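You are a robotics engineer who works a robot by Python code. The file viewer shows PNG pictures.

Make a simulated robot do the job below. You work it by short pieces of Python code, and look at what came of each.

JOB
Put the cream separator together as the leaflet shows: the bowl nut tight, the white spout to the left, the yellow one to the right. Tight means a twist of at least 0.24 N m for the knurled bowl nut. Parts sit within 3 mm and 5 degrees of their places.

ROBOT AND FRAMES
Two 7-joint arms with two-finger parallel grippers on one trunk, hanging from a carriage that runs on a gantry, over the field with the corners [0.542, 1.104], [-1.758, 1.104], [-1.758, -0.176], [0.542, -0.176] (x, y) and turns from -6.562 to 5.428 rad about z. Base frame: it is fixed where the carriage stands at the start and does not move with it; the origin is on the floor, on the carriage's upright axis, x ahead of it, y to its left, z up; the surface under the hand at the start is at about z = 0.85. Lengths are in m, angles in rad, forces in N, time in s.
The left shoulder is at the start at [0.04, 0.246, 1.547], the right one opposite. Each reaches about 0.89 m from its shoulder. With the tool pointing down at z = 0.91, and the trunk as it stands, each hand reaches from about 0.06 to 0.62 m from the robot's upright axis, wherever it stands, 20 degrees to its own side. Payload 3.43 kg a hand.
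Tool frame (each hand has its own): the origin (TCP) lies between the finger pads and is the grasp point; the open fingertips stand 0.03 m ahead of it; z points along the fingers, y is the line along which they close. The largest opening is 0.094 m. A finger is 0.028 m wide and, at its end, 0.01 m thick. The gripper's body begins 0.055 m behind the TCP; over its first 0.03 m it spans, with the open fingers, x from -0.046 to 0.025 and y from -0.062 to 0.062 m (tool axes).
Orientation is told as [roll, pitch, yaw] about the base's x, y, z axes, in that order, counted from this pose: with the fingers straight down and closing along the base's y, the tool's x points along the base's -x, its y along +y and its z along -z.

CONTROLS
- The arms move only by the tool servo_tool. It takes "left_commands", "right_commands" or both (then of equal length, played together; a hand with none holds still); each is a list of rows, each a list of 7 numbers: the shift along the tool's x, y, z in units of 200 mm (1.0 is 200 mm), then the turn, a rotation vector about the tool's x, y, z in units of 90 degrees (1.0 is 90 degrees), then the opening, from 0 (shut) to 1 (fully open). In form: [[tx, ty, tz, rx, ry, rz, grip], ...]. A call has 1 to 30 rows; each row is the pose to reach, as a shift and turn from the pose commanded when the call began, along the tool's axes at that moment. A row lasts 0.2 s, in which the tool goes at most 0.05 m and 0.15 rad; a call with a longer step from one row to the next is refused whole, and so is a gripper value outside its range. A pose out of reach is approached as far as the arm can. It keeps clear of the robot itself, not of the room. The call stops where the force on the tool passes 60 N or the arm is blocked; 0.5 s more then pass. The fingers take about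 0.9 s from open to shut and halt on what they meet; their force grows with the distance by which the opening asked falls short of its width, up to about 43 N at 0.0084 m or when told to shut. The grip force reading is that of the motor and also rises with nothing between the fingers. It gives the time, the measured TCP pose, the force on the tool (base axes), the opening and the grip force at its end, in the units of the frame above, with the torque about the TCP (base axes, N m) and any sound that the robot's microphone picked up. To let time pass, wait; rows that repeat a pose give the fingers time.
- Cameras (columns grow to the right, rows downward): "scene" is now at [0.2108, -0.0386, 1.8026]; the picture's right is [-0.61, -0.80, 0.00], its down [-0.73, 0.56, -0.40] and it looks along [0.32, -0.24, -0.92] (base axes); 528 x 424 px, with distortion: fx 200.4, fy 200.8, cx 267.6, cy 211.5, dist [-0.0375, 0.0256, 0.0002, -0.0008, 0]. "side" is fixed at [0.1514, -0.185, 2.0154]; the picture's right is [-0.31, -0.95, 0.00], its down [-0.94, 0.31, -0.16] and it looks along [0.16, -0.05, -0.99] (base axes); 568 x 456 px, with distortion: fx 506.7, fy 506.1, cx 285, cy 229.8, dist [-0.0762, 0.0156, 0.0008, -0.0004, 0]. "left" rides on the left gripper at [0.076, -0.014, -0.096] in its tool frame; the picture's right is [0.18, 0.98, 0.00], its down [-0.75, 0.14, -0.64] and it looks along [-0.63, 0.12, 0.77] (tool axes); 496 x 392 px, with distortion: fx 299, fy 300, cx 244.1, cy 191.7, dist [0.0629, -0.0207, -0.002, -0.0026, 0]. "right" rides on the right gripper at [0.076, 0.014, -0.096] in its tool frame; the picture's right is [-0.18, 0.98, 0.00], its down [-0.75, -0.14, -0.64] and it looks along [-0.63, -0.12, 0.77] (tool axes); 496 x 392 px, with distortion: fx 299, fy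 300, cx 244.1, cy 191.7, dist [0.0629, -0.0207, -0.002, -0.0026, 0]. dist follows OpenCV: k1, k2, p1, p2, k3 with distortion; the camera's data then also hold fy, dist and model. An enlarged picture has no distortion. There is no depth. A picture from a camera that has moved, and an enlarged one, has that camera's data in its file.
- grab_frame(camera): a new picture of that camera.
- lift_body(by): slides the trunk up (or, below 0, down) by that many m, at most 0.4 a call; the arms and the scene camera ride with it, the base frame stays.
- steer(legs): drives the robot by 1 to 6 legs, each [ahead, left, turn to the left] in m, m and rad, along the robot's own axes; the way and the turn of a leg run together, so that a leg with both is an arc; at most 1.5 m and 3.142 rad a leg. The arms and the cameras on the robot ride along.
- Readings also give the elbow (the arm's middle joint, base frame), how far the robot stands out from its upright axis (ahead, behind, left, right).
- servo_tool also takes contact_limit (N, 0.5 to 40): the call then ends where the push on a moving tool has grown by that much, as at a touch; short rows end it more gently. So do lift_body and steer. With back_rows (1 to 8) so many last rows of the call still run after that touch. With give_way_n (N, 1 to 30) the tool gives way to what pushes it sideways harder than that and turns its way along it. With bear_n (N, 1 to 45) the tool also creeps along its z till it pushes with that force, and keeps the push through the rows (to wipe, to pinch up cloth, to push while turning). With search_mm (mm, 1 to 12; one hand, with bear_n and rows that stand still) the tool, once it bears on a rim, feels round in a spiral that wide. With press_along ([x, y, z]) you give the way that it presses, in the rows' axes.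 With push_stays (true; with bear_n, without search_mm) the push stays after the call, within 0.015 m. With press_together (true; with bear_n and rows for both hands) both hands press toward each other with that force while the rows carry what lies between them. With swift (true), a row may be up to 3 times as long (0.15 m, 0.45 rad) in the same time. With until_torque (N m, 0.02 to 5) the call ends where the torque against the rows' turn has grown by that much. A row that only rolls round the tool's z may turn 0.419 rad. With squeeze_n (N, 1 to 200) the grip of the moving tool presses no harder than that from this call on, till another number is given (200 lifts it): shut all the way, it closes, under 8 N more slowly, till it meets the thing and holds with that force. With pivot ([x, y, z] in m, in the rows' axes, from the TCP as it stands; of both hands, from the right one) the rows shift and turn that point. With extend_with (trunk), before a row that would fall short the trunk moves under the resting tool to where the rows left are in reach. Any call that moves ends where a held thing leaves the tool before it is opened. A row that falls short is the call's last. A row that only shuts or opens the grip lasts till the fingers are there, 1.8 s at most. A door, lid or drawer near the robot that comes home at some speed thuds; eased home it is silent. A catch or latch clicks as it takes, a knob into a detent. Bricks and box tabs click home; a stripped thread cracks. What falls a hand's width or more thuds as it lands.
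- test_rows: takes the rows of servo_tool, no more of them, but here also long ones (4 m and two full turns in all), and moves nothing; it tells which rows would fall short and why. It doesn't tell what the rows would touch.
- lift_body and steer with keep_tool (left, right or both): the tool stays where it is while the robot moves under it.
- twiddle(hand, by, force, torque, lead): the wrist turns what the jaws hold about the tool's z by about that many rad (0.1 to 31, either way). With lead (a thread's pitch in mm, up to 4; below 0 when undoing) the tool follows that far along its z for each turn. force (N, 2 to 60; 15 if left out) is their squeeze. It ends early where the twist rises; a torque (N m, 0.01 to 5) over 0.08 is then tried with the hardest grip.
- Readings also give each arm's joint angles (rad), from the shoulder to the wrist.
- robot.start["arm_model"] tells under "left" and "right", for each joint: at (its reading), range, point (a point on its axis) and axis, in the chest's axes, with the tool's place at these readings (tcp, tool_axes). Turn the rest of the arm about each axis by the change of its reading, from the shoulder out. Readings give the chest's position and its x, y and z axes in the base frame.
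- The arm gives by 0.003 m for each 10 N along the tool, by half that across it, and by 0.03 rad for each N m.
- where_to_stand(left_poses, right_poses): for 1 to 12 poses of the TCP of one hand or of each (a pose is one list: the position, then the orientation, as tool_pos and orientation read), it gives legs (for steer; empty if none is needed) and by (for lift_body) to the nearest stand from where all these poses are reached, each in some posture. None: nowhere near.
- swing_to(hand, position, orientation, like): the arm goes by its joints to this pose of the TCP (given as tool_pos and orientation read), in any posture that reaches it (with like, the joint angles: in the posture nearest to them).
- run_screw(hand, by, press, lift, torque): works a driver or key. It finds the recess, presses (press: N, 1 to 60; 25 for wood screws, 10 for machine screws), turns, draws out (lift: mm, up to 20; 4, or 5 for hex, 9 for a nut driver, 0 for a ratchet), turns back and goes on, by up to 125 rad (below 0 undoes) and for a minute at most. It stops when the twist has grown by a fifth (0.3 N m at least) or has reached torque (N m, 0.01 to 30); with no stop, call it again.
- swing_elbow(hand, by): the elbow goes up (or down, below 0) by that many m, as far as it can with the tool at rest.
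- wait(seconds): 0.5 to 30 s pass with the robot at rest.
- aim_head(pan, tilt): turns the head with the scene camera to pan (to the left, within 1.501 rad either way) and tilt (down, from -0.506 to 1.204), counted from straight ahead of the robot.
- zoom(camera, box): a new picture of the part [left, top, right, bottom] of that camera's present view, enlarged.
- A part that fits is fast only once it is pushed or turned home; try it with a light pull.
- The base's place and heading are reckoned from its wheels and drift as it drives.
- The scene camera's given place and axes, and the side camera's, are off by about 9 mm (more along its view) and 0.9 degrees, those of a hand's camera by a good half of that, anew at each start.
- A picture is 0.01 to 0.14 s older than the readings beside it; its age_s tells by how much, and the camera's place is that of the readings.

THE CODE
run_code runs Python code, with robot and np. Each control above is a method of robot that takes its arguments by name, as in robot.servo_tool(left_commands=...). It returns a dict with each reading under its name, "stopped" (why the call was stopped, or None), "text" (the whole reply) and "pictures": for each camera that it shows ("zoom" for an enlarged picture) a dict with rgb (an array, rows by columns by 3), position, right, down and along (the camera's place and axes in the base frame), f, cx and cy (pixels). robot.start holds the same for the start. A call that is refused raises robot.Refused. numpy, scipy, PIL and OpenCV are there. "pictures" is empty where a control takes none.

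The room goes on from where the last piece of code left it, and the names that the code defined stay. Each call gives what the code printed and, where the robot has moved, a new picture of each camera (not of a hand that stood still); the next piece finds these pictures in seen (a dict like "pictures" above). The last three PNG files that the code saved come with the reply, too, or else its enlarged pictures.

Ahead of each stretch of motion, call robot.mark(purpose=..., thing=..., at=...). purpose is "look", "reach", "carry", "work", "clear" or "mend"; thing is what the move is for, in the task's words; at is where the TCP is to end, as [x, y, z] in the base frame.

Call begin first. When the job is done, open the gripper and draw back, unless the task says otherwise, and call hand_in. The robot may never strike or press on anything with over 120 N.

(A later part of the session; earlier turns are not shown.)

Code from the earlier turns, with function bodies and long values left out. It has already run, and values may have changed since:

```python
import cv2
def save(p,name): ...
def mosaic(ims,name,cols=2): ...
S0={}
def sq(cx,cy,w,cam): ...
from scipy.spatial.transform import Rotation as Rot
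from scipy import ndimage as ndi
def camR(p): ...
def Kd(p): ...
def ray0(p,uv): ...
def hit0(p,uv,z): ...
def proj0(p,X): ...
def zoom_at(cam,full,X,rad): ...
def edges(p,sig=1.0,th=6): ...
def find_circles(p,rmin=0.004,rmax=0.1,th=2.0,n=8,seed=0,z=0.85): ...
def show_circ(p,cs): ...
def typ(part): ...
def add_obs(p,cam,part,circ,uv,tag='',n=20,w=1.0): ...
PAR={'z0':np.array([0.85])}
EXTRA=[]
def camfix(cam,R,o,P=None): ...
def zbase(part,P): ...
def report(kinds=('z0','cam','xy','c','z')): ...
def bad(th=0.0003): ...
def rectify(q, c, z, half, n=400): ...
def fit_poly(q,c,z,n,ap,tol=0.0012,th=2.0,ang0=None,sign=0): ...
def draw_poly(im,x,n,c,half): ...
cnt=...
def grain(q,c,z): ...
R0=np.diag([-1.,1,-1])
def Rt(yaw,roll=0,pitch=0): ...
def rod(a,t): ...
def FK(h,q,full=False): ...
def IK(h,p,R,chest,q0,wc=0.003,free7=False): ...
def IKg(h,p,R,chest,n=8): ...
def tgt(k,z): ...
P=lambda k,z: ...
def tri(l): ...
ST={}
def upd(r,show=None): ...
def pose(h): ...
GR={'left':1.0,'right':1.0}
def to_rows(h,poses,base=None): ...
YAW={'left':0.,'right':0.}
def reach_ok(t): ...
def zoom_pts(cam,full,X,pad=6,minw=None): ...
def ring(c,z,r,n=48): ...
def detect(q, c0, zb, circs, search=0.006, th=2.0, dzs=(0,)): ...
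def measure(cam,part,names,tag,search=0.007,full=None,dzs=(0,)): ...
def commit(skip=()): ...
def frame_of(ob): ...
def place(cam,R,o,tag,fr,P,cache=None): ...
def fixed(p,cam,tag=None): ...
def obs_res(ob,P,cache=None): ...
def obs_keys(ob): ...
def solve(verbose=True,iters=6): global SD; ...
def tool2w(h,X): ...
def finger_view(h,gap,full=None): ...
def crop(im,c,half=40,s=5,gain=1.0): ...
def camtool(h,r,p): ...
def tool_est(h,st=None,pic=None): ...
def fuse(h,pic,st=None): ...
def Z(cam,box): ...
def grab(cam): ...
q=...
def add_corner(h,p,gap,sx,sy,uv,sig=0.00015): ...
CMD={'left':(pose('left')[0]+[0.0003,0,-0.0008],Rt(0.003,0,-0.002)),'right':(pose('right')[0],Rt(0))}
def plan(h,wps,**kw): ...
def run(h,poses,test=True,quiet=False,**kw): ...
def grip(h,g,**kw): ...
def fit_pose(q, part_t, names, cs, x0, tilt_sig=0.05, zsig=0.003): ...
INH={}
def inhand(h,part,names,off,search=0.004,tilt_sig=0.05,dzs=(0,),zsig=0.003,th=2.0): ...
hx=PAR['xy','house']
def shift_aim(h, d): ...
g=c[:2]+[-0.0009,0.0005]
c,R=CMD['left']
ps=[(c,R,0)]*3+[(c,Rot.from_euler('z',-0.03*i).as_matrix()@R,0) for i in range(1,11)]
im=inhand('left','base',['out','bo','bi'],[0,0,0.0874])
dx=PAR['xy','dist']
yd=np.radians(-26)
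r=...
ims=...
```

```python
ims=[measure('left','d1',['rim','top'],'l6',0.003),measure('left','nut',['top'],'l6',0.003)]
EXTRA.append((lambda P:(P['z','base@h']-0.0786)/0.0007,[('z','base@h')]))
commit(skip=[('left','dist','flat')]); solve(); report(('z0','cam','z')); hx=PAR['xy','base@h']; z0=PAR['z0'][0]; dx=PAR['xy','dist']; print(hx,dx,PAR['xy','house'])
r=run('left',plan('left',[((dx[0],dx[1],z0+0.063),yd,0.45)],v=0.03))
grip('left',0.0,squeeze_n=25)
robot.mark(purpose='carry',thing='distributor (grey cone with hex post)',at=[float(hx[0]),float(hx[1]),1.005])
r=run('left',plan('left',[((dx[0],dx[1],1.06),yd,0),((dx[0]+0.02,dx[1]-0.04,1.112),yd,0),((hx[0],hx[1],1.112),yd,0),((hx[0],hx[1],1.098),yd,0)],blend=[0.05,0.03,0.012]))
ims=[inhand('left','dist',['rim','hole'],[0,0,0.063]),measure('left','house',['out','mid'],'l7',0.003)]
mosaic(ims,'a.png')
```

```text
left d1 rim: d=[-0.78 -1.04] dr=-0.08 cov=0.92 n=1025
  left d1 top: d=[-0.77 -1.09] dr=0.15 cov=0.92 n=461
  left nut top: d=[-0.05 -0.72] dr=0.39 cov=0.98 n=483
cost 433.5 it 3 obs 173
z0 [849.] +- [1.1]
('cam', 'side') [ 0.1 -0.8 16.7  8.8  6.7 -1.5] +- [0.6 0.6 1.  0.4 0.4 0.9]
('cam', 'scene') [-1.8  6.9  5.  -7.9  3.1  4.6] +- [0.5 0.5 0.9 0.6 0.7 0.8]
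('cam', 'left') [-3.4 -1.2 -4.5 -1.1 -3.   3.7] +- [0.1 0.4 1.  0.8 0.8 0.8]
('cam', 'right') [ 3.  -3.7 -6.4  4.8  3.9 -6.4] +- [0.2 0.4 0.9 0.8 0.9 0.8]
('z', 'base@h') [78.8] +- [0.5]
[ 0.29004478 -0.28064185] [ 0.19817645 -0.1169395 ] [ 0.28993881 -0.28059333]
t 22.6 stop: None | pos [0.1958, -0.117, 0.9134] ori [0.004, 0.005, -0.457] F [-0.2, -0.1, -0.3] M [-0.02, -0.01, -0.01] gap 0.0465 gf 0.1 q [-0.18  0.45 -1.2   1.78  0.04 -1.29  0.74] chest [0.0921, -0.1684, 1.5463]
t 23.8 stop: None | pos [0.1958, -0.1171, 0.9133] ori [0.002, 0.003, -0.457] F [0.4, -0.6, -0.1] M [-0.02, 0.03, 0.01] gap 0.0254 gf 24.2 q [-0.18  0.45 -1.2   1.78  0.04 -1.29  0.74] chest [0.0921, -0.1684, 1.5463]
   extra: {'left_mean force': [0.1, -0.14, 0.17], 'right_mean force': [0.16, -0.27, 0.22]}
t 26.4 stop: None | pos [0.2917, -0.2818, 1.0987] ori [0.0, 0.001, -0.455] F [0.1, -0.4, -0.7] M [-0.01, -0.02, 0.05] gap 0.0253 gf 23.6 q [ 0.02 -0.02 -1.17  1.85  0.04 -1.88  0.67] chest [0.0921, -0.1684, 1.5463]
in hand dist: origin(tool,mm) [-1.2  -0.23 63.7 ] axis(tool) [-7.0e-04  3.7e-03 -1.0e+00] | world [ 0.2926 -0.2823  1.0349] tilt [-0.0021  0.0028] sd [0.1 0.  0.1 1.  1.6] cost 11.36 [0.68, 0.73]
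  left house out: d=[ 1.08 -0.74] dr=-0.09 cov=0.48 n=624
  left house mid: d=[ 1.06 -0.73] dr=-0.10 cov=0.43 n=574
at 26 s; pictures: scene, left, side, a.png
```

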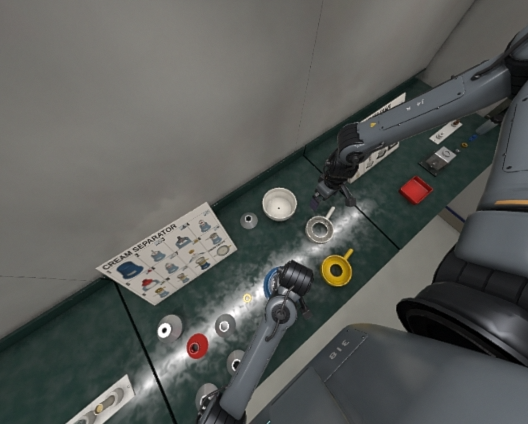

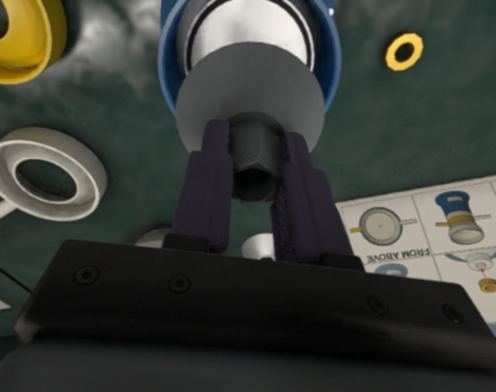

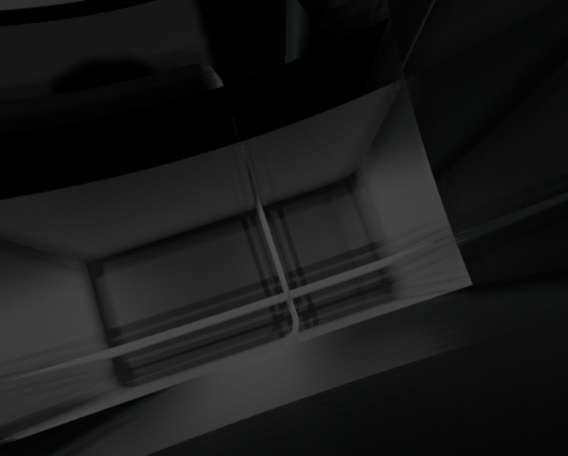

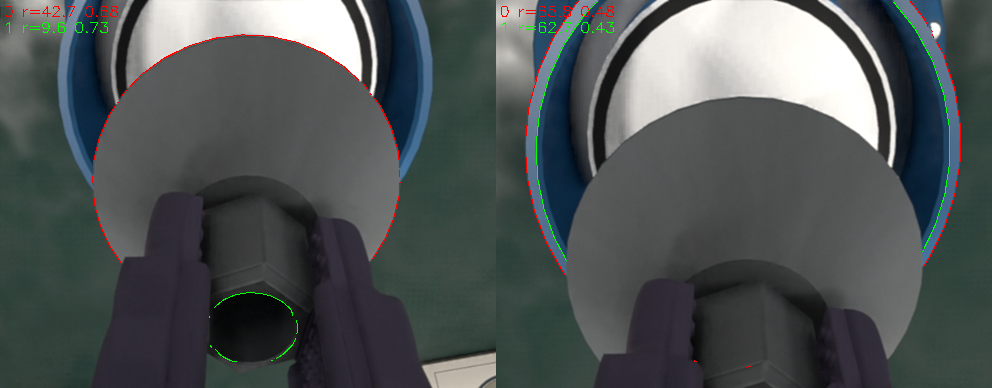

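```python
commit()
c=CMD['left'][0]; g=c[:2]+[-0.0019,0.0012]
robot.mark(purpose='work',thing='distributor down the spindle',at=[float(hx[0]),float(hx[1]),1.007])
r=run('left',plan('left',[((g[0],g[1],1.093),yd,0),((g[0],g[1],1.003),yd,0)],v=0.005,ease=0,blend=0.002),contact_limit=5)
ims=[inhand('left','dist',['rim','hole'],[-0.0012,0,0.0637]),measure('left','house',['out','mid'],'l8',0.003)]
mosaic(ims,'a.png')
```

```text
t 31.1 stop: stopped in row 20 (left hand): the force on the tool changed by as much as was asked; the commanded pose now lies on the row's line, as far along as the tool got | pos [0.2888, -0.2796, 1.0068] ori [0.002, 0.003, -0.455] F [0.0, 0.0, -0.9] M [0.03, 0.01, 0.03] gap 0.0253 gf 23.8 q [ 0.    0.   -1.17  1.63  0.04 -1.63  0.67] chest [0.0921, -0.1685, 1.5462]
   (aim reset to measured pose)
   extra: {'stopped in row 20 (left hand)': "the force on the tool changed by as much as was asked; the commanded pose now lies on the row's line, as far along as the tool got"}
in hand dist: origin(tool,mm) [-1.37 -0.2  64.24] axis(tool) [-0.0021  0.004  -1.    ] | world [ 0.2898 -0.2805  0.9425] tilt [-0.0001  0.0062] sd [0.1 0.  0.2 1.1 1.7] cost 19.44 [0.68, 0.6]
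  left house out: d=[-0.27 -0.44] dr=-0.65 cov=0.75 n=932
  left house mid: d=[-0.3  -0.43] dr=-0.61 cov=0.77 n=1006
at 31 s; pictures: scene, left, side, a.png
```

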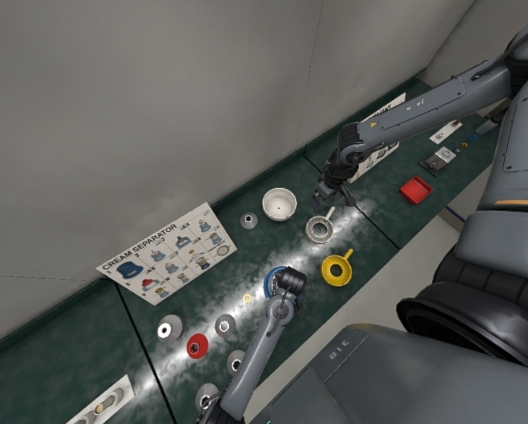

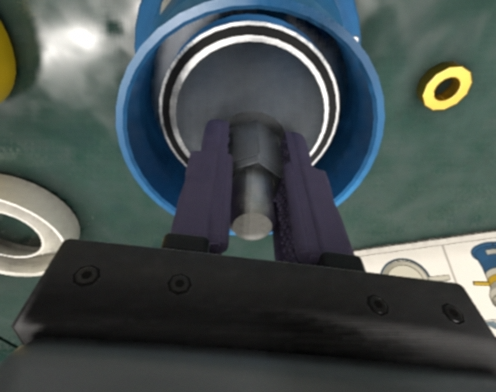

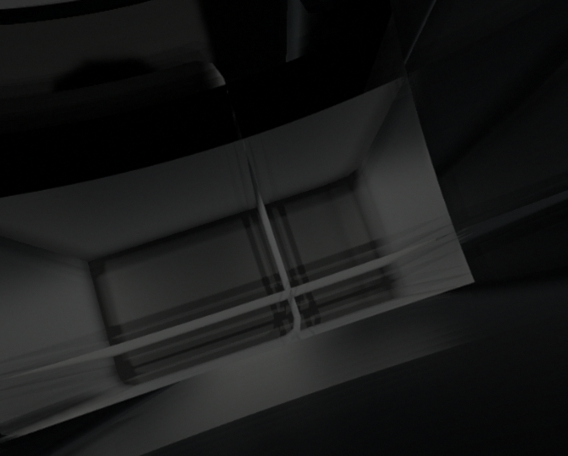

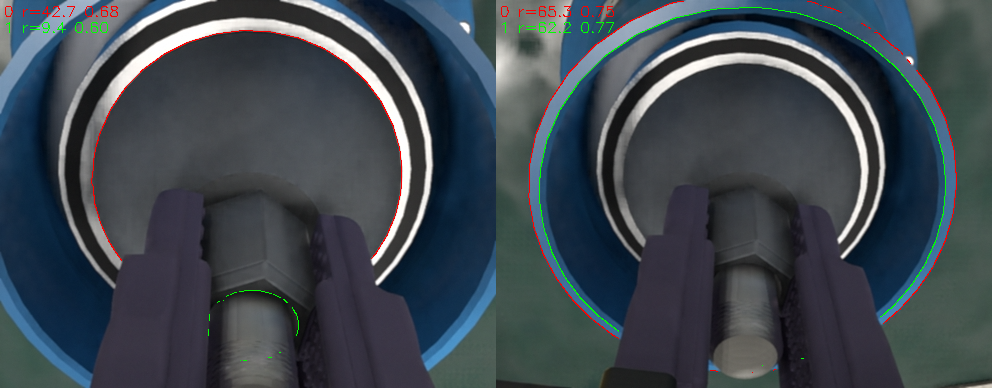

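```python
im=measure('left','base@h',['out','bi'],'l8',0.002); im=measure('left','nut',['top'],'l8',0.003)
commit(); solve(); report(('z0','cam','z')); hx=PAR['xy','base@h']; z0=PAR['z0'][0]
robot.mark(purpose='clear',thing='distributor',at=[0.290,-0.280,1.07])
grip('left',0.5,quiet=True)
d1=PAR['xy','d1']; robot.mark(purpose='reach',thing='first disc',at=[float(d1[0]),float(d1[1]),0.879])
r=run('left',plan('left',[((0.289,-0.280,1.09),yd,0.6),((d1[0]-0.005,d1[1]-0.09,1.05),yd,1),((d1[0],d1[1],0.97),yd,1),((d1[0],d1[1],0.925),yd,1)],blend=[0.03,0.05,0.03]))
PAR['xy','dist@h']=hx.copy(); PAR['z','dist@h']=np.array([0.9425-z0])
ims=[measure('left','d1',['rim','top'],'l9',0.003),measure('scene','dist@h',['rim','flat'],'s4',0.003)]
fl=grab('left'); ims.append(zoom_pts('left',fl,np.array([[d1[0]-0.044*np.cos(yd),d1[1]-0.044*np.sin(yd),z0]])))
ims.append(zoom_pts('left',fl,np.array([[d1[0]+0.044*np.sin(yd),d1[1]-0.044*np.cos(yd),z0]])))
mosaic(ims,'a.png')
```

```text
left base@h out: d=[-0.12 -0.42] dr=-0.34 cov=0.72 n=914
  left base@h bi: d=[-0.17 -0.42] dr=-0.33 cov=0.70 n=764
  left nut top: d=[ 0.13 -0.57] dr=0.15 cov=1.00 n=780
cost 464.1 it 2 obs 180
z0 [850.1] +- [1.]
('cam', 'side') [ 0.6 -0.5 16.1  8.8  6.4 -1.7] +- [0.6 0.6 1.  0.4 0.4 0.9]
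('cam', 'scene') [-1.3  6.9  4.3 -8.   2.9  4.3] +- [0.5 0.5 0.9 0.6 0.7 0.8]
('cam', 'left') [-3.5 -1.1 -5.9 -1.5 -2.9  3.3] +- [0.1 0.4 0.9 0.7 0.7 0.7]
('cam', 'right') [ 3.  -3.7 -7.4  4.8  4.2 -6.6] +- [0.2 0.4 0.9 0.8 0.9 0.8]
('z', 'base@h') [78.5] +- [0.3]
   extra: {'left_mean force': [-0.16, -0.15, 0.17], 'right_mean force': [0.01, -0.09, -0.05]}
t 35.1 stop: None | pos [0.3167, 0.0046, 0.9256] ori [-0.006, -0.003, -0.458] F [0.1, 0.1, -1.4] M [0.03, -0.01, 0.03] gap 0.0922 gf 0.1 q [-0.5   0.18 -0.32  1.84  0.   -1.31 -0.1 ] chest [0.0921, -0.1684, 1.5463]
  left d1 rim: d=[ 1.2  -0.24] dr=0.05 cov=1.00 n=1146
  left d1 top: d=[ 1.16 -0.32] dr=-0.13 cov=1.00 n=526
  scene dist@h rim: d=[-0.27  0.47] dr=0.01 cov=1.00 n=453
  scene dist@h flat: d=[-0.26  0.47] dr=0.09 cov=1.00 n=199
at 35 s; pictures: scene, left, side, a.png
```

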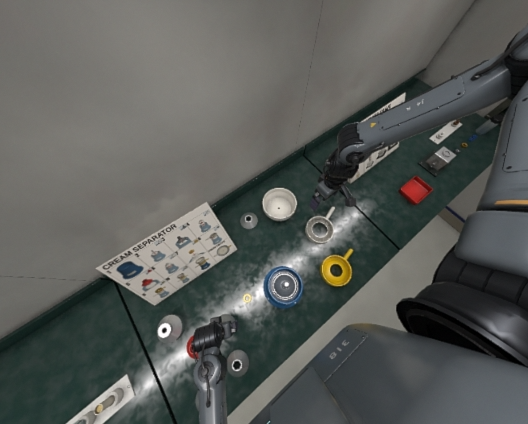

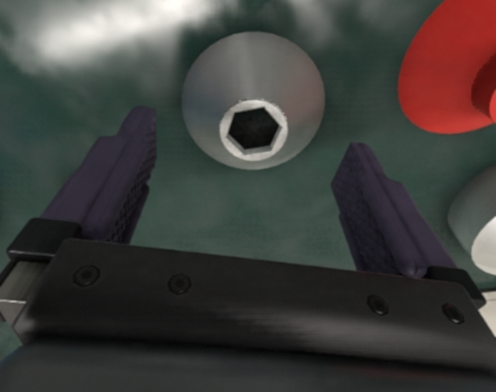

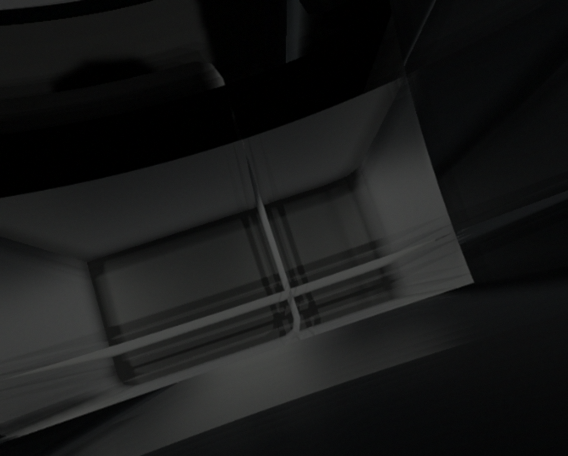

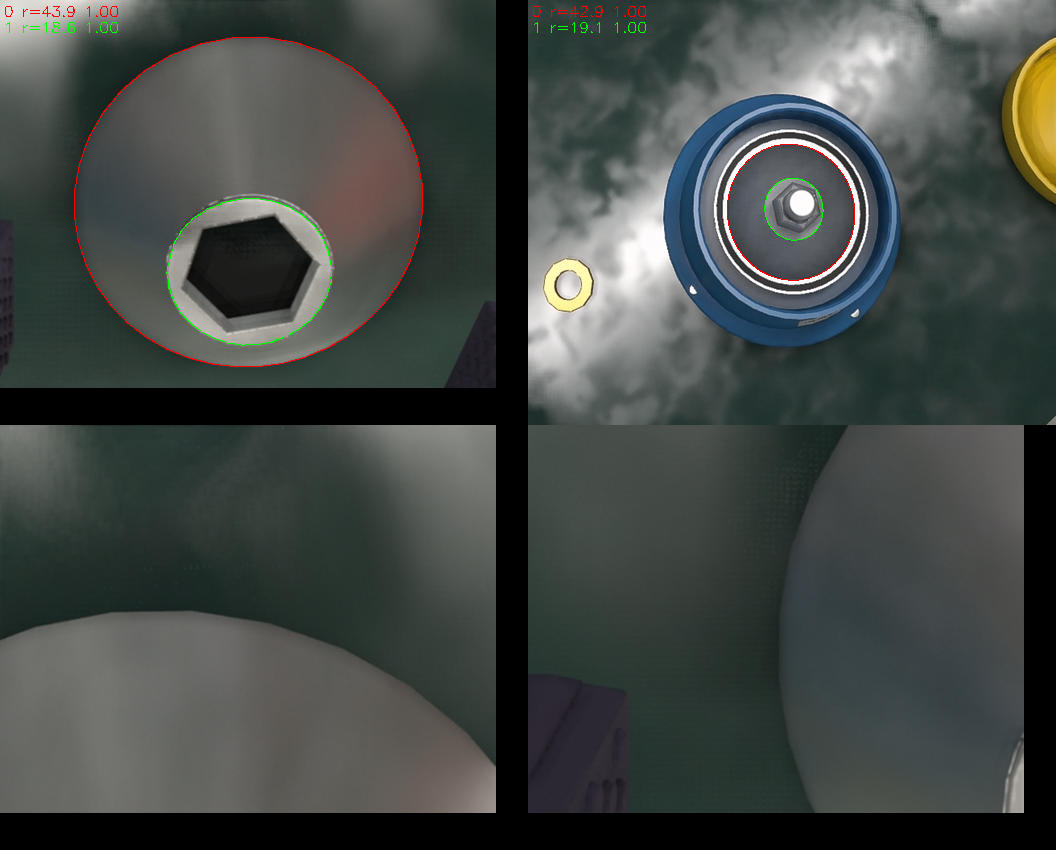

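```python
def run(h,poses,test=True,quiet=False,**kw):
    rows=to_rows(h,poses,CMD[h]); assert len(rows)<=30,len(rows)
    if test:
        t=robot.test_rows(**{h+'_commands':rows})
        if test=='only': print(len(rows),t['text']); return t
        if not reach_ok(t): print('NOT RUN:',t['text']); raise RuntimeError('unreachable')
    r=upd(robot.servo_tool(**{h+'_commands':rows},**kw),None if quiet else h); GR[h]=rows[-1][6]
    yy=np.unwrap([YAW[h]]+[Rot.from_matrix(R@R0.T).as_euler('xyz')[2] for p,R,g in poses])[-1]
    y=ST[h+'_orientation'][2]; YAW[h]=y+2*np.pi*np.round((yy-y)/(2*np.pi))
    old=CMD[h]; CMD[h]=(np.array(poses[-1][0],float),poses[-1][1]); m=pose(h)[0]
    if r['stopped'] and "row's line" in r['stopped']:
        k=int(r['stopped'].split('row ')[1].split()[0].strip(':'))-1
        A=np.array(poses[k-1][0] if k>0 else old[0]); B=np.array(poses[k][0]); u=(B-A)/(np.linalg.norm(B-A)+1e-12)
        CMD[h]=(A+u*((m-A)@u),poses[k][1])
    elif r['stopped'] or 'give_way_n' in kw or 'search_mm' in kw: CMD[h]=pose(h); print('   (aim reset to measured pose)')
    elif 'bear_n' in kw: CMD[h][0][2]=m[2]
    elif np.linalg.norm(m-CMD[h][0])>0.004: print('   !! off aim by',((m-CMD[h][0])*1000).round(1))
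    ex={k:v for k,v in r.items() if k not in robot.start and k!='pictures' and 'joints allow' not in k and 'stopped in' not in k and not(k.endswith('mean force') and not k.startswith(h))}
    if ex: print('   extra:',ex)
    return r
commit()
im=inhand('left','d1',['rim','top'],[0,0,0.0755],tilt_sig=0.001)
print('CMD',CMD['left'][0],'tool',INH['left']['tool'][0])
CMD['left']=(CMD['left'][0],Rt(yd,-0.002,-0.003))
e=INH['left']['x'][:2]-INH['left']['tool'][0][:2]; print('disc - tool',e*1000)
g=CMD['left'][0][:2]+e*0.9
r=run('left',plan('left',[((g[0],g[1],0.888),(0.002,0,yd),1)],v=0.02,ease=1))
im=inhand('left','d1',['rim','top'],[0,0,0.038],tilt_sig=0.001); save(im,'a.png')
```

```text
in hand d1: origin(tool,mm) [-0.2   1.57 75.6 ] axis(tool) [-0.0019 -0.0069 -1.    ] | world [0.3176 0.0055 0.8501] tilt [ 0.0018 -0.0003] sd [0.1 0.  0.1 1.5 1. ] cost 19.81 [1.0, 0.98]
CMD [0.31639869 0.00577452 0.925     ] tool [0.31676044 0.00459183 0.92572664]
disc - tool [0.7988812  0.92434092]
t 36.2 stop: None | pos [0.3173, 0.0066, 0.8882] ori [-0.006, -0.003, -0.458] F [-0.6, -0.4, 0.4] M [0.01, 0.0, 0.01] gap 0.0922 gf 0.0 q [-0.46  0.16 -0.32  1.7   0.   -1.22 -0.1 ] chest [0.0921, -0.1684, 1.5463]
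in hand d1: origin(tool,mm) [-0.23  0.17 38.92] axis(tool) [-0.002 -0.006 -1.   ] | world [0.3175 0.0061 0.8495] tilt [0.     0.0006] sd [0.1 0.  0.1 0.8 1. ] cost 12.89 [1.0, 1.0]
at 36 s; pictures: scene, left, side, a.png
```

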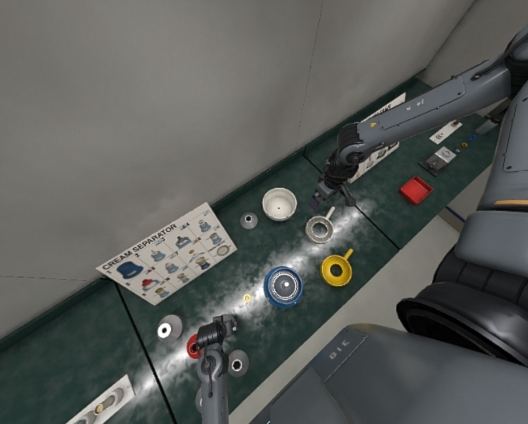

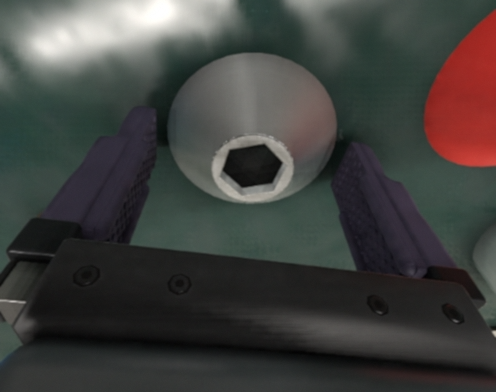

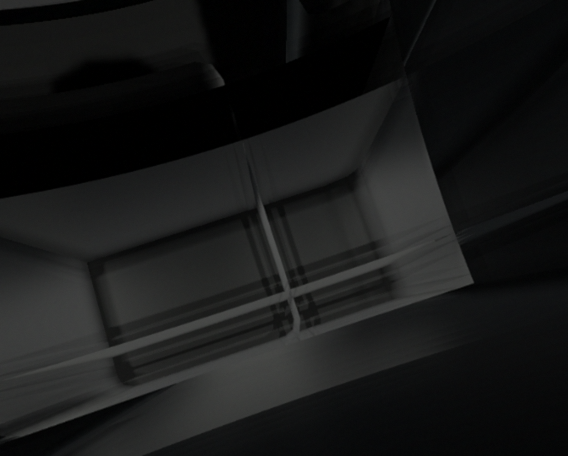

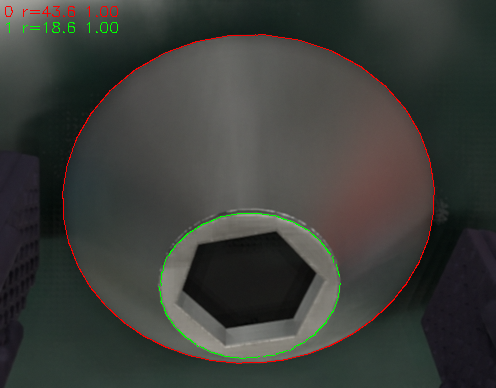

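```python
c=CMD['left'][0]
r=run('left',plan('left',[((c[0],c[1],0.876),(0.007,0.002,yd),1)],v=0.003,ease=0),contact_limit=3)
c,R=CMD['left']
r=run('left',[(c,R,1)]*3+[(c,R,0.85)]*5,bear_n=5,squeeze_n=20,test=False)
im=inhand('left','d1',['rim','top'],[0,0,0.030],tilt_sig=0.05); save(im,'a.png')
```

```text
t 37.6 stop: stopped in row 5 (left hand): the force on the tool changed by as much as was asked; the commanded pose now lies on the row's line, as far along as the tool got | pos [0.3168, 0.0063, 0.8795] ori [0.005, 0.004, -0.459] F [-0.6, 0.7, -0.3] M [0.01, 0.0, -0.02] gap 0.0922 gf 0.2 q [-0.44  0.17 -0.34  1.67  0.02 -1.2  -0.09] chest [0.092, -0.1684, 1.5462]
t 39.9 stop: stopped in row 5 (left hand): the held thing left the tool; the commanded pose is now the measured one | pos [0.3181, 0.0044, 0.8824] ori [0.004, 0.004, -0.45] F [1.0, -1.2, 3.1] M [-0.03, -0.01, -0.03] gap 0.0785 gf 1.8 q [-0.44  0.17 -0.34  1.68  0.02 -1.21 -0.09] chest [0.0921, -0.1685, 1.5462]
   (aim reset to measured pose)
   extra: {'left_mean force': [-0.6, -0.02, 5.88]}
in hand d1: origin(tool,mm) [ 2.83 -3.34 30.4 ] axis(tool) [ 0.0012  0.0047 -1.    ] | world [0.3142 0.0027 0.8522] tilt [0.0004 0.0037] sd [0.2 0.1 0.3 4.  5.3] cost 6.81 [0.2, 0.2]
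at 40 s; pictures: scene, left, side, a.png
```

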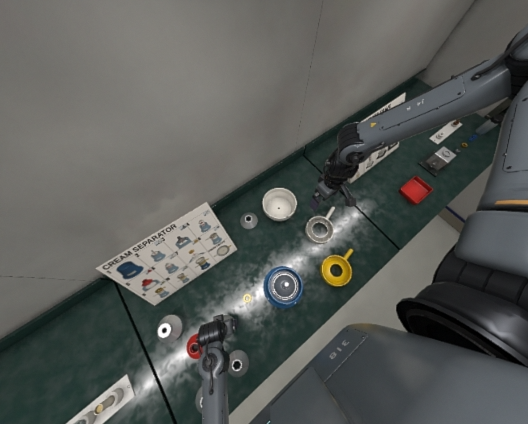

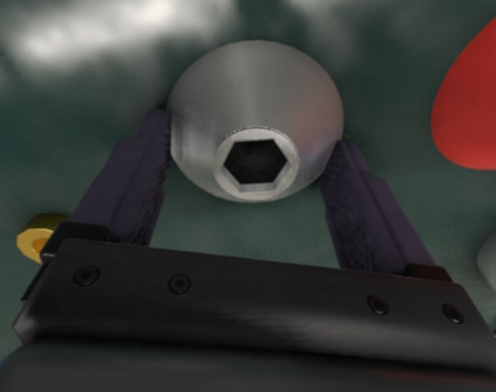

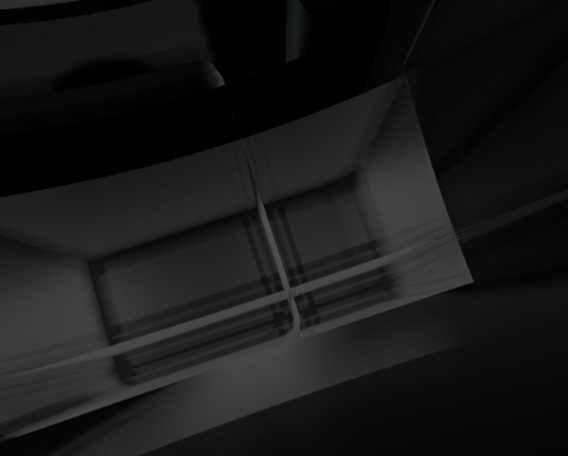

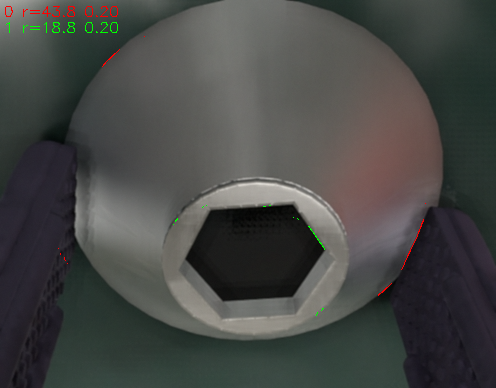

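```python
im=inhand('left','d1',['rim','top'],[0.004,0,0.0325],search=0.008,tilt_sig=0.05,dzs=(-0.002,0,0.002,0.004))
fl=grab('left')
ims=[im]
for s in (-1,1):
    p=zoom_pts('left',fl,tool2w('left',[[0.0,s*0.039,0.03]])); ims.append(np.clip(p['rgb']*1.8,0,255).astype(np.uint8))
fr=grab('right'); d4=PAR['xy','d4']
p=zoom_pts('right',fr,np.array([[d4[0]-0.03,d4[1]-0.01,z0]])); ims.append(np.clip(p['rgb']*1.5,0,255).astype(np.uint8))
mosaic(ims,'a.png')
mosaic([zoom_pts('left',fl,np.array([[PAR['xy','red'][0],PAR['xy','red'][1]-0.044,z0]])),zoom_pts('scene',grab('scene'),np.array([[d4[0],d4[1],z0]]))],'b.png')
```

```text
in hand d1: origin(tool,mm) [ 5.89 -0.16 33.13] axis(tool) [ 0.002   0.0032 -1.    ] | world [0.3128 0.0069 0.8495] tilt [0.0014 0.0023] sd [0.1 0.  0.1 1.3 1.1] cost 9.96 [0.88, 0.97]
at 40 s; pictures: a.png, b.png
```

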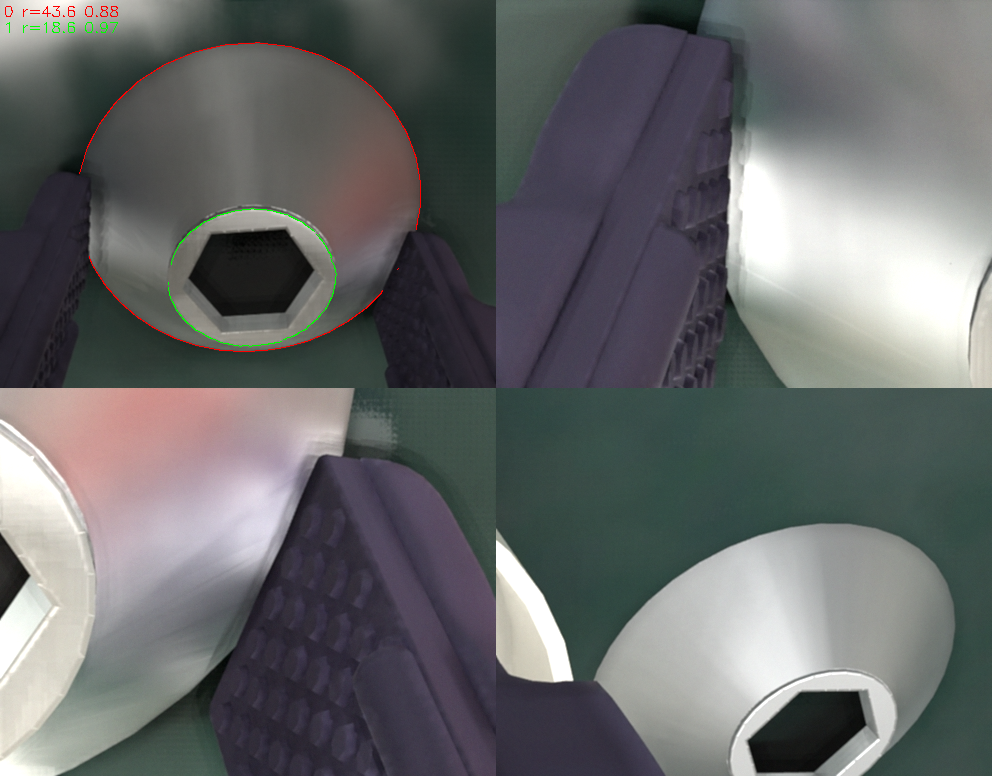

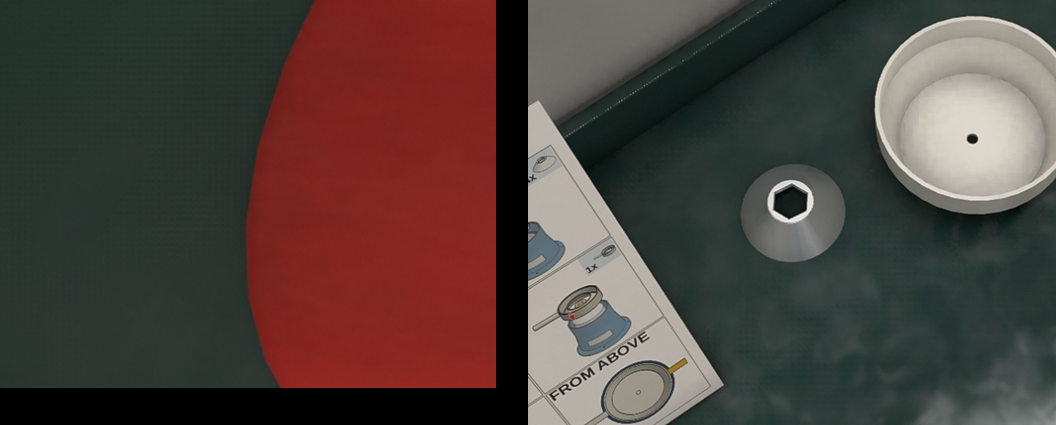

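```python
x=INH['left']['x']; c=x[:2]; zb=x[2]
u=np.array([-np.cos(yd),-np.sin(yd)])
p1=zoom_pts('left',fl,np.array([[*(c+0.019*u),zb+0.026]])); 
p2=zoom_pts('right',fr,np.array([[d4[0]-0.01,d4[1]-0.005,z0+0.026]]))
p3=zoom_pts('left',fl,np.array([[*(c-0.012*u),zb+0.024]]))
mosaic([p1,p2,p3,cv2.resize(S0['right_disc']['rgb'][190:320,185:350],None,fx=3,fy=3,interpolation=cv2.INTER_CUBIC)],'a.png')
def profile(q,c,zb,dirv,r,hs):
    X=np.array([[*(c+r*dirv),zb+h] for h in hs]); uv=proj0(q,X)
    return ndi.map_coordinates(q['rgb'].mean(-1),[uv[:,1],uv[:,0]],order=1)
hs=np.arange(0.021,0.0295,0.00025)
import matplotlib; matplotlib.use('Agg'); import matplotlib.pyplot as plt
plt.figure(figsize=(9,4))
for nm,q,cc,zz in (('left',fixed(p1,'left'),c,zb),('right',fixed(p2,'right','r2'),d4,z0),('right0',fixed(S0['right_disc'],'right','t0'),d4,z0)):
    v=np.array(q['position'][:2])-cc; print(nm,np.degrees(np.arctan2(np.linalg.norm(v)-.019,q['position'][2]-zz-.026))); v/=np.linalg.norm(v)
    plt.plot(hs*1000,np.mean([profile(q,cc,zz,np.array([[np.cos(a),-np.sin(a)],[np.sin(a),np.cos(a)]])@v,0.019,hs) for a in np.linspace(-.2,.2,15)],0),'.-',label=nm)
plt.legend(); plt.grid(); plt.savefig('b.png')
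print(PAR['c','disc','top'],PAR['c','disc','rim'])
q=fixed(INH['left']['q'],'left') if False else INH['left']['q']
xx,cnt=fit_poly(q,c,zb+PAR['c','disc','top'][0],6,0.014); print(np.degrees(xx[3])%60,xx[2],cnt)
```

```text
Traceback (most recent call last):
  File "code41", line 12, in <module>
    import matplotlib; matplotlib.use('Agg'); import matplotlib.pyplot as plt
    ^^^^^^^^^^^^^^^^^
ModuleNotFoundError: No module named 'matplotlib'
at 40 s; pictures: a.png
```

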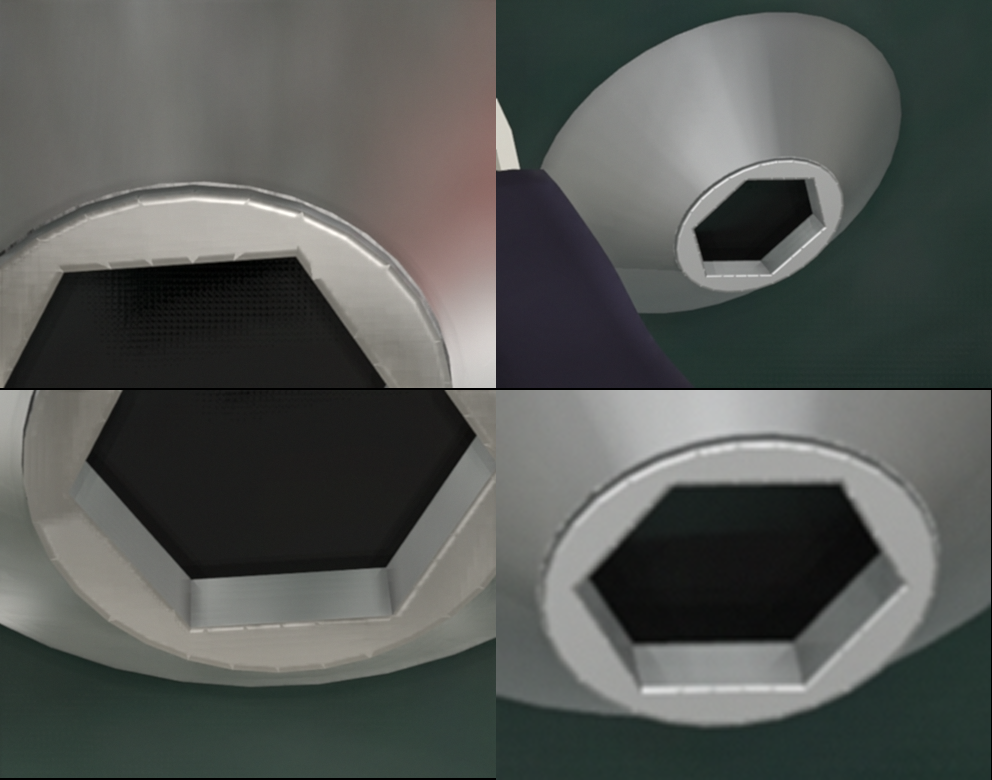

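```python
print(PAR['c','disc','top'],PAR['c','disc','rim'])
print(' '.join('%5.2f'%(h*1000) for h in hs))
for nm,q,cc,zz in (('left',fixed(p1,'left'),c,zb),('right',fixed(p2,'right','r2'),d4,z0),('right0',fixed(S0['right_disc'],'right','t0'),d4,z0)):
    v=np.array(q['position'][:2])-cc; print(nm,np.degrees(np.arctan2(np.linalg.norm(v)-.019,q['position'][2]-zz-.026))); v/=np.linalg.norm(v)
    print(' '.join('%5.0f'%t for t in np.mean([profile(q,cc,zz,np.array([[np.cos(a),-np.sin(a)],[np.sin(a),np.cos(a)]])@v,0.019,hs) for a in np.linspace(-.1,.1,15)],0)))
q=INH['left']['q']
xx,cnt=fit_poly(q,c,zb+PAR['c','disc','top'][0],6,0.014); print(np.degrees(xx[3])%60,xx[2],cnt)
q3=fixed(p3,'left'); A=hit0(q3,[(290,623-390)],zb+PAR['c','disc','top'][0])[0]
rr=(ray0(q3,[(288,573-390)])@camR(q3).T)[0]; o=q3['position']; t=np.linalg.norm((A-o)[:2])/np.linalg.norm(rr[:2]); print('hub wall',(A[2]-(o+t*rr)[2])*1000)
```

```text
[0.02620716 0.01875706] [0.00030664 0.04387902]
21.00 21.25 21.50 21.75 22.00 22.25 22.50 22.75 23.00 23.25 23.50 23.75 24.00 24.25 24.50 24.75 25.00 25.25 25.50 25.75 26.00 26.25 26.50 26.75 27.00 27.25 27.50 27.75 28.00 28.25 28.50 28.75 29.00 29.25
left 27.913329290926367
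  114   114   114   114   114   114   114   114   114   113   113   112   111   109   108   106   130   158   114    74    81    95   106   125   152   195   221   192   174   175   175   175   175   175
right 41.98117579955887
  178   178   178   179   179   179   178   179   179   179   179   179   179   180   181   178   166   138   104    84    91   126   174   207   209   189   170   163   162   163   162   162   162   162
right0 44.04327352037097
  193   193   193   193   193   193   193   193   193   194   195   194   185   165   136   109   104   127   164   193   203   195   179   168   164   164   165   165   164   164   165   165   165   165
48.71449754063005 0.013658573431232815 376
hub wall 6.310533848934208
at 40 s; pictures: none, as the robot has not moved
```

```python
robot.mark(purpose='mend',thing='first disc: grip its hub, as the rim slipped',at=[float(c[0]),float(c[1]),0.904])
e=c-INH['left']['tool'][0][:2]; g=CMD['left'][0][:2]+e; print(e,g)
CMD['left']=(CMD['left'][0],Rt(-0.45,0.004,0.004)); GR['left']=0.85
y1=np.radians(48.7+15-90)
r=run('left',plan('left',[((g[0]-e[0]*.7,g[1]-e[1]*.7,0.898),(0.002,0.002,y1),0.85),((g[0],g[1],0.913),(0,0,y1),0.445)],v=0.012,ease=1)+[(np.r_[g,0.913],Rt(y1),0.445)]*2)
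im=inhand('left','d1',['rim','top'],[0,0,0.0635],search=0.004,tilt_sig=0.001); save(im,'a.png')
```

```text
[-0.00546367  0.00259694] [0.31263633 0.00699694]
t 41.6 stop: None | pos [0.312, 0.0077, 0.914] ori [0.005, 0.0, -0.457] F [-0.9, -0.8, 0.3] M [0.03, 0.02, 0.0] gap 0.0567 gf 0.1 q [-0.49  0.19 -0.34  1.8   0.02 -1.28 -0.09] chest [0.0921, -0.1684, 1.5463]
   extra: {'left_mean force': [0.18, 0.06, -0.08]}
in hand d1: origin(tool,mm) [-4.500e-01 -6.000e-02  6.336e+01] axis(tool) [ 0.0017  0.0023 -1.    ] | world [0.3127 0.0075 0.8507] tilt [ 0.0021 -0.0012] sd [0.1 0.  0.1 1.5 1.2] cost 14.37 [0.87, 0.98]
at 42 s; pictures: scene, left, side, a.png
```

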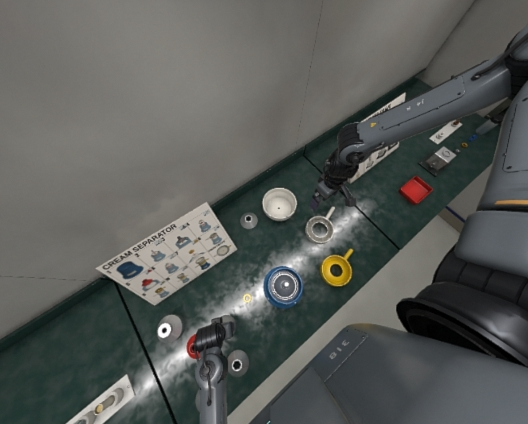

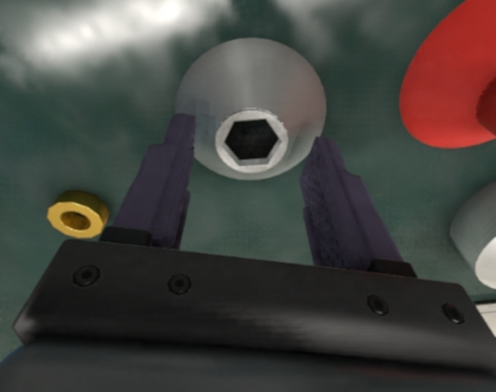

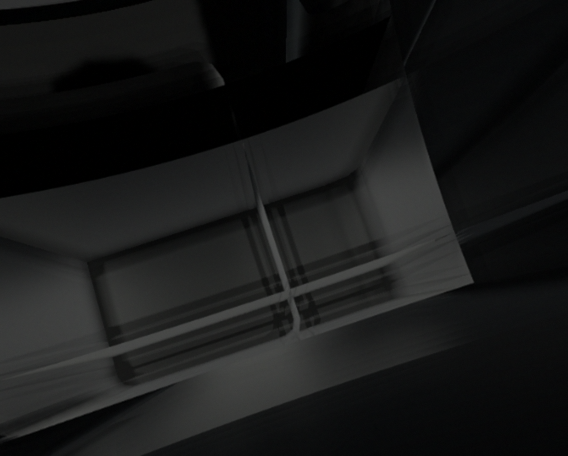

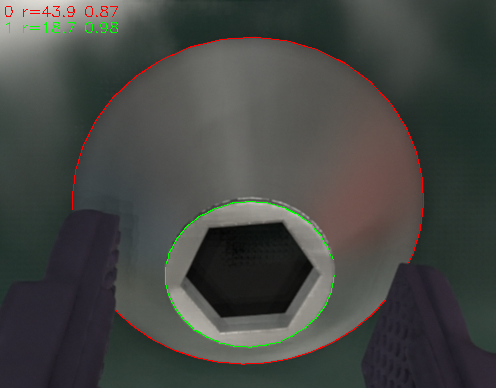

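```python
c0,R=CMD['left']
r=run('left',[(c0+[0,0,-0.001*i],R,0.44) for i in range(1,5)],test=False)
```

```text
t 43.2 stop: None | pos [0.3117, 0.0069, 0.9094] ori [0.005, 0.0, -0.457] F [0.3, -0.4, -0.4] M [0.03, 0.0, -0.02] gap 0.0416 gf 0.0 q [-0.48  0.19 -0.34  1.78  0.02 -1.27 -0.09] chest [0.0921, -0.1684, 1.5463]
at 43 s; pictures: scene, left, side
```

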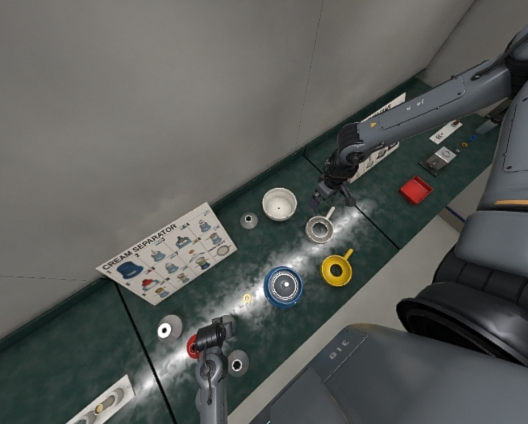

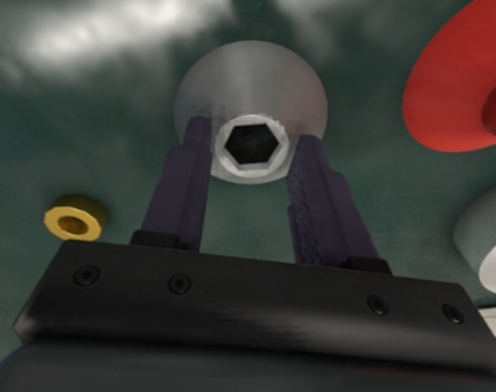

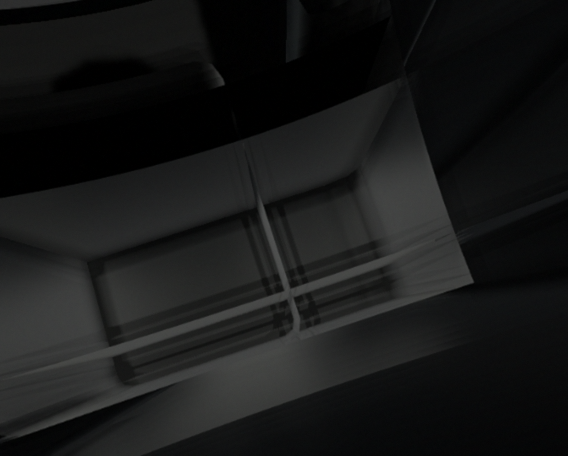

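```python
c0,R=CMD['left']
r=run('left',[(c0+[0,0,-0.0015*i],R,0.44) for i in range(1,8)],test=False,contact_limit=2)
c0,R=CMD['left']
r=run('left',[(c0+[0,0,0.0005],R,0.25)]*4,test=False,squeeze_n=14)
im=inhand('left','d1',['rim','top'],[0,0,0.0545],search=0.004,tilt_sig=0.05)
fl=grab('left'); ims=[im]
for s in (-1,1):
    p=zoom_pts('left',fl,tool2w('left',[[0.0,s*0.019,0.03]])); ims.append(np.clip(p['rgb']*1.4,0,255).astype(np.uint8))
mosaic(ims,'a.png',3)
```

```text
t 45.1 stop: stopped in row 7 (left hand): the force on the tool changed by as much as was asked; the commanded pose now lies on the row's line, as far along as the tool got | pos [0.3129, 0.0078, 0.9017] ori [0.003, -0.002, -0.457] F [-0.3, -0.4, 1.5] M [-0.02, 0.01, -0.02] gap 0.0413 gf 0.1 q [-0.48  0.18 -0.34  1.76  0.02 -1.25 -0.09] chest [0.0921, -0.1684, 1.5462]
t 46.2 stop: stopped in row 3 (left hand): the held thing left the tool; the commanded pose is now the measured one | pos [0.3121, 0.0077, 0.9015] ori [-0.001, -0.002, -0.459] F [-0.6, 0.1, 0.4] M [-0.01, -0.01, -0.02] gap 0.0429 gf 0.1 q [-0.48  0.18 -0.33  1.76  0.01 -1.24 -0.1 ] chest [0.0921, -0.1684, 1.5462]
   (aim reset to measured pose)
   extra: {'left_mean force': [0.3, -0.12, 0.12]}
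in hand d1: origin(tool,mm) [ 0.38 -0.21 52.04] axis(tool) [-3.1e-03 -3.0e-04 -1.0e+00] | world [0.3118 0.0076 0.8497] tilt [0.0007 0.0017] sd [0.1 0.  0.1 1.6 1.2] cost 11.5 [0.8, 0.98]
at 46 s; pictures: scene, left, side, a.png
```

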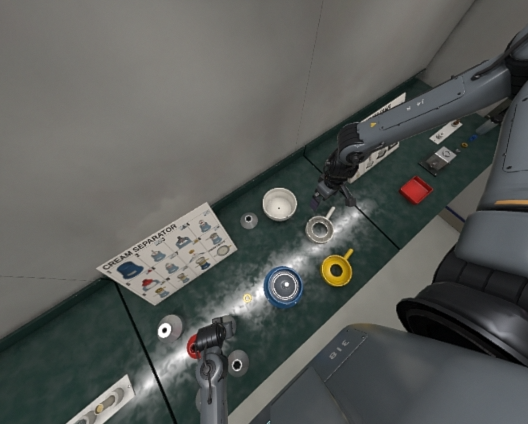

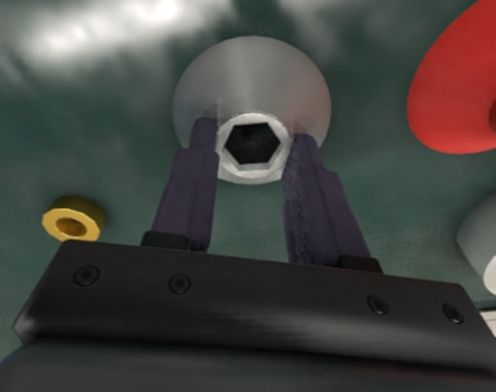

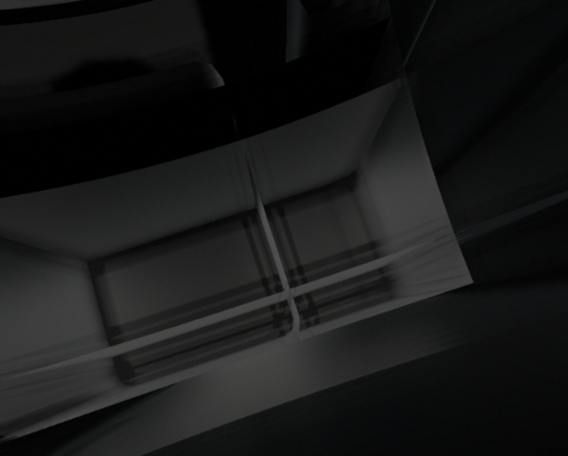

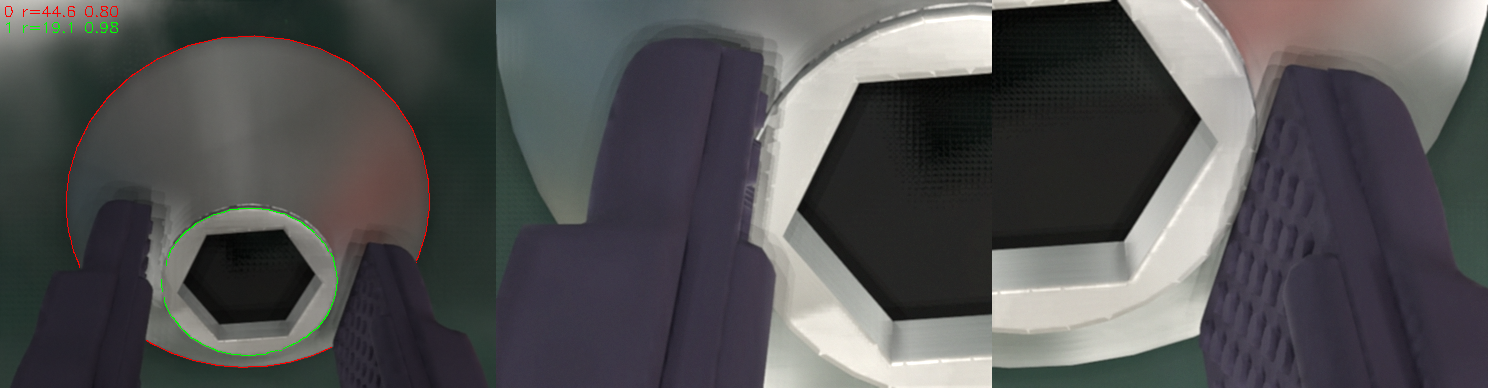

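```python
r=upd(robot.wait(seconds=0.5),'left'); print(r.get('left_mean force'))
im=inhand('left','d1',['rim','top'],[0,0,0.0535],search=0.004,tilt_sig=0.05)
fl=grab('left'); ims=[im]
for s in (-1,1):
    p=zoom_pts('left',fl,tool2w('left',[[0.0,s*0.019,0.03]])); ims.append(np.clip(p['rgb']*1.4,0,255).astype(np.uint8))
mosaic(ims,'a.png',3)
```

```text
t 46.8 stop: None | pos [0.3132, 0.0074, 0.9035] ori [-0.001, -0.004, -0.461] F [-0.7, 0.0, 1.0] M [0.0, -0.04, 0.02] gap 0.0425 gf 2.1 q [-0.49  0.18 -0.33  1.77  0.   -1.25 -0.1 ] chest [0.0922, -0.1684, 1.5463]
[-0.21, -0.62, 5.2]
in hand d1: origin(tool,mm) [ 3.09 -0.27 54.23] axis(tool) [-0.0062 -0.002  -1.    ] | world [0.3104 0.0084 0.8494] tilt [0.0025 0.0023] sd [0.  0.  0.1 1.6 1.2] cost 11.43 [0.87, 1.0]
at 47 s; pictures: scene, side, a.png
```

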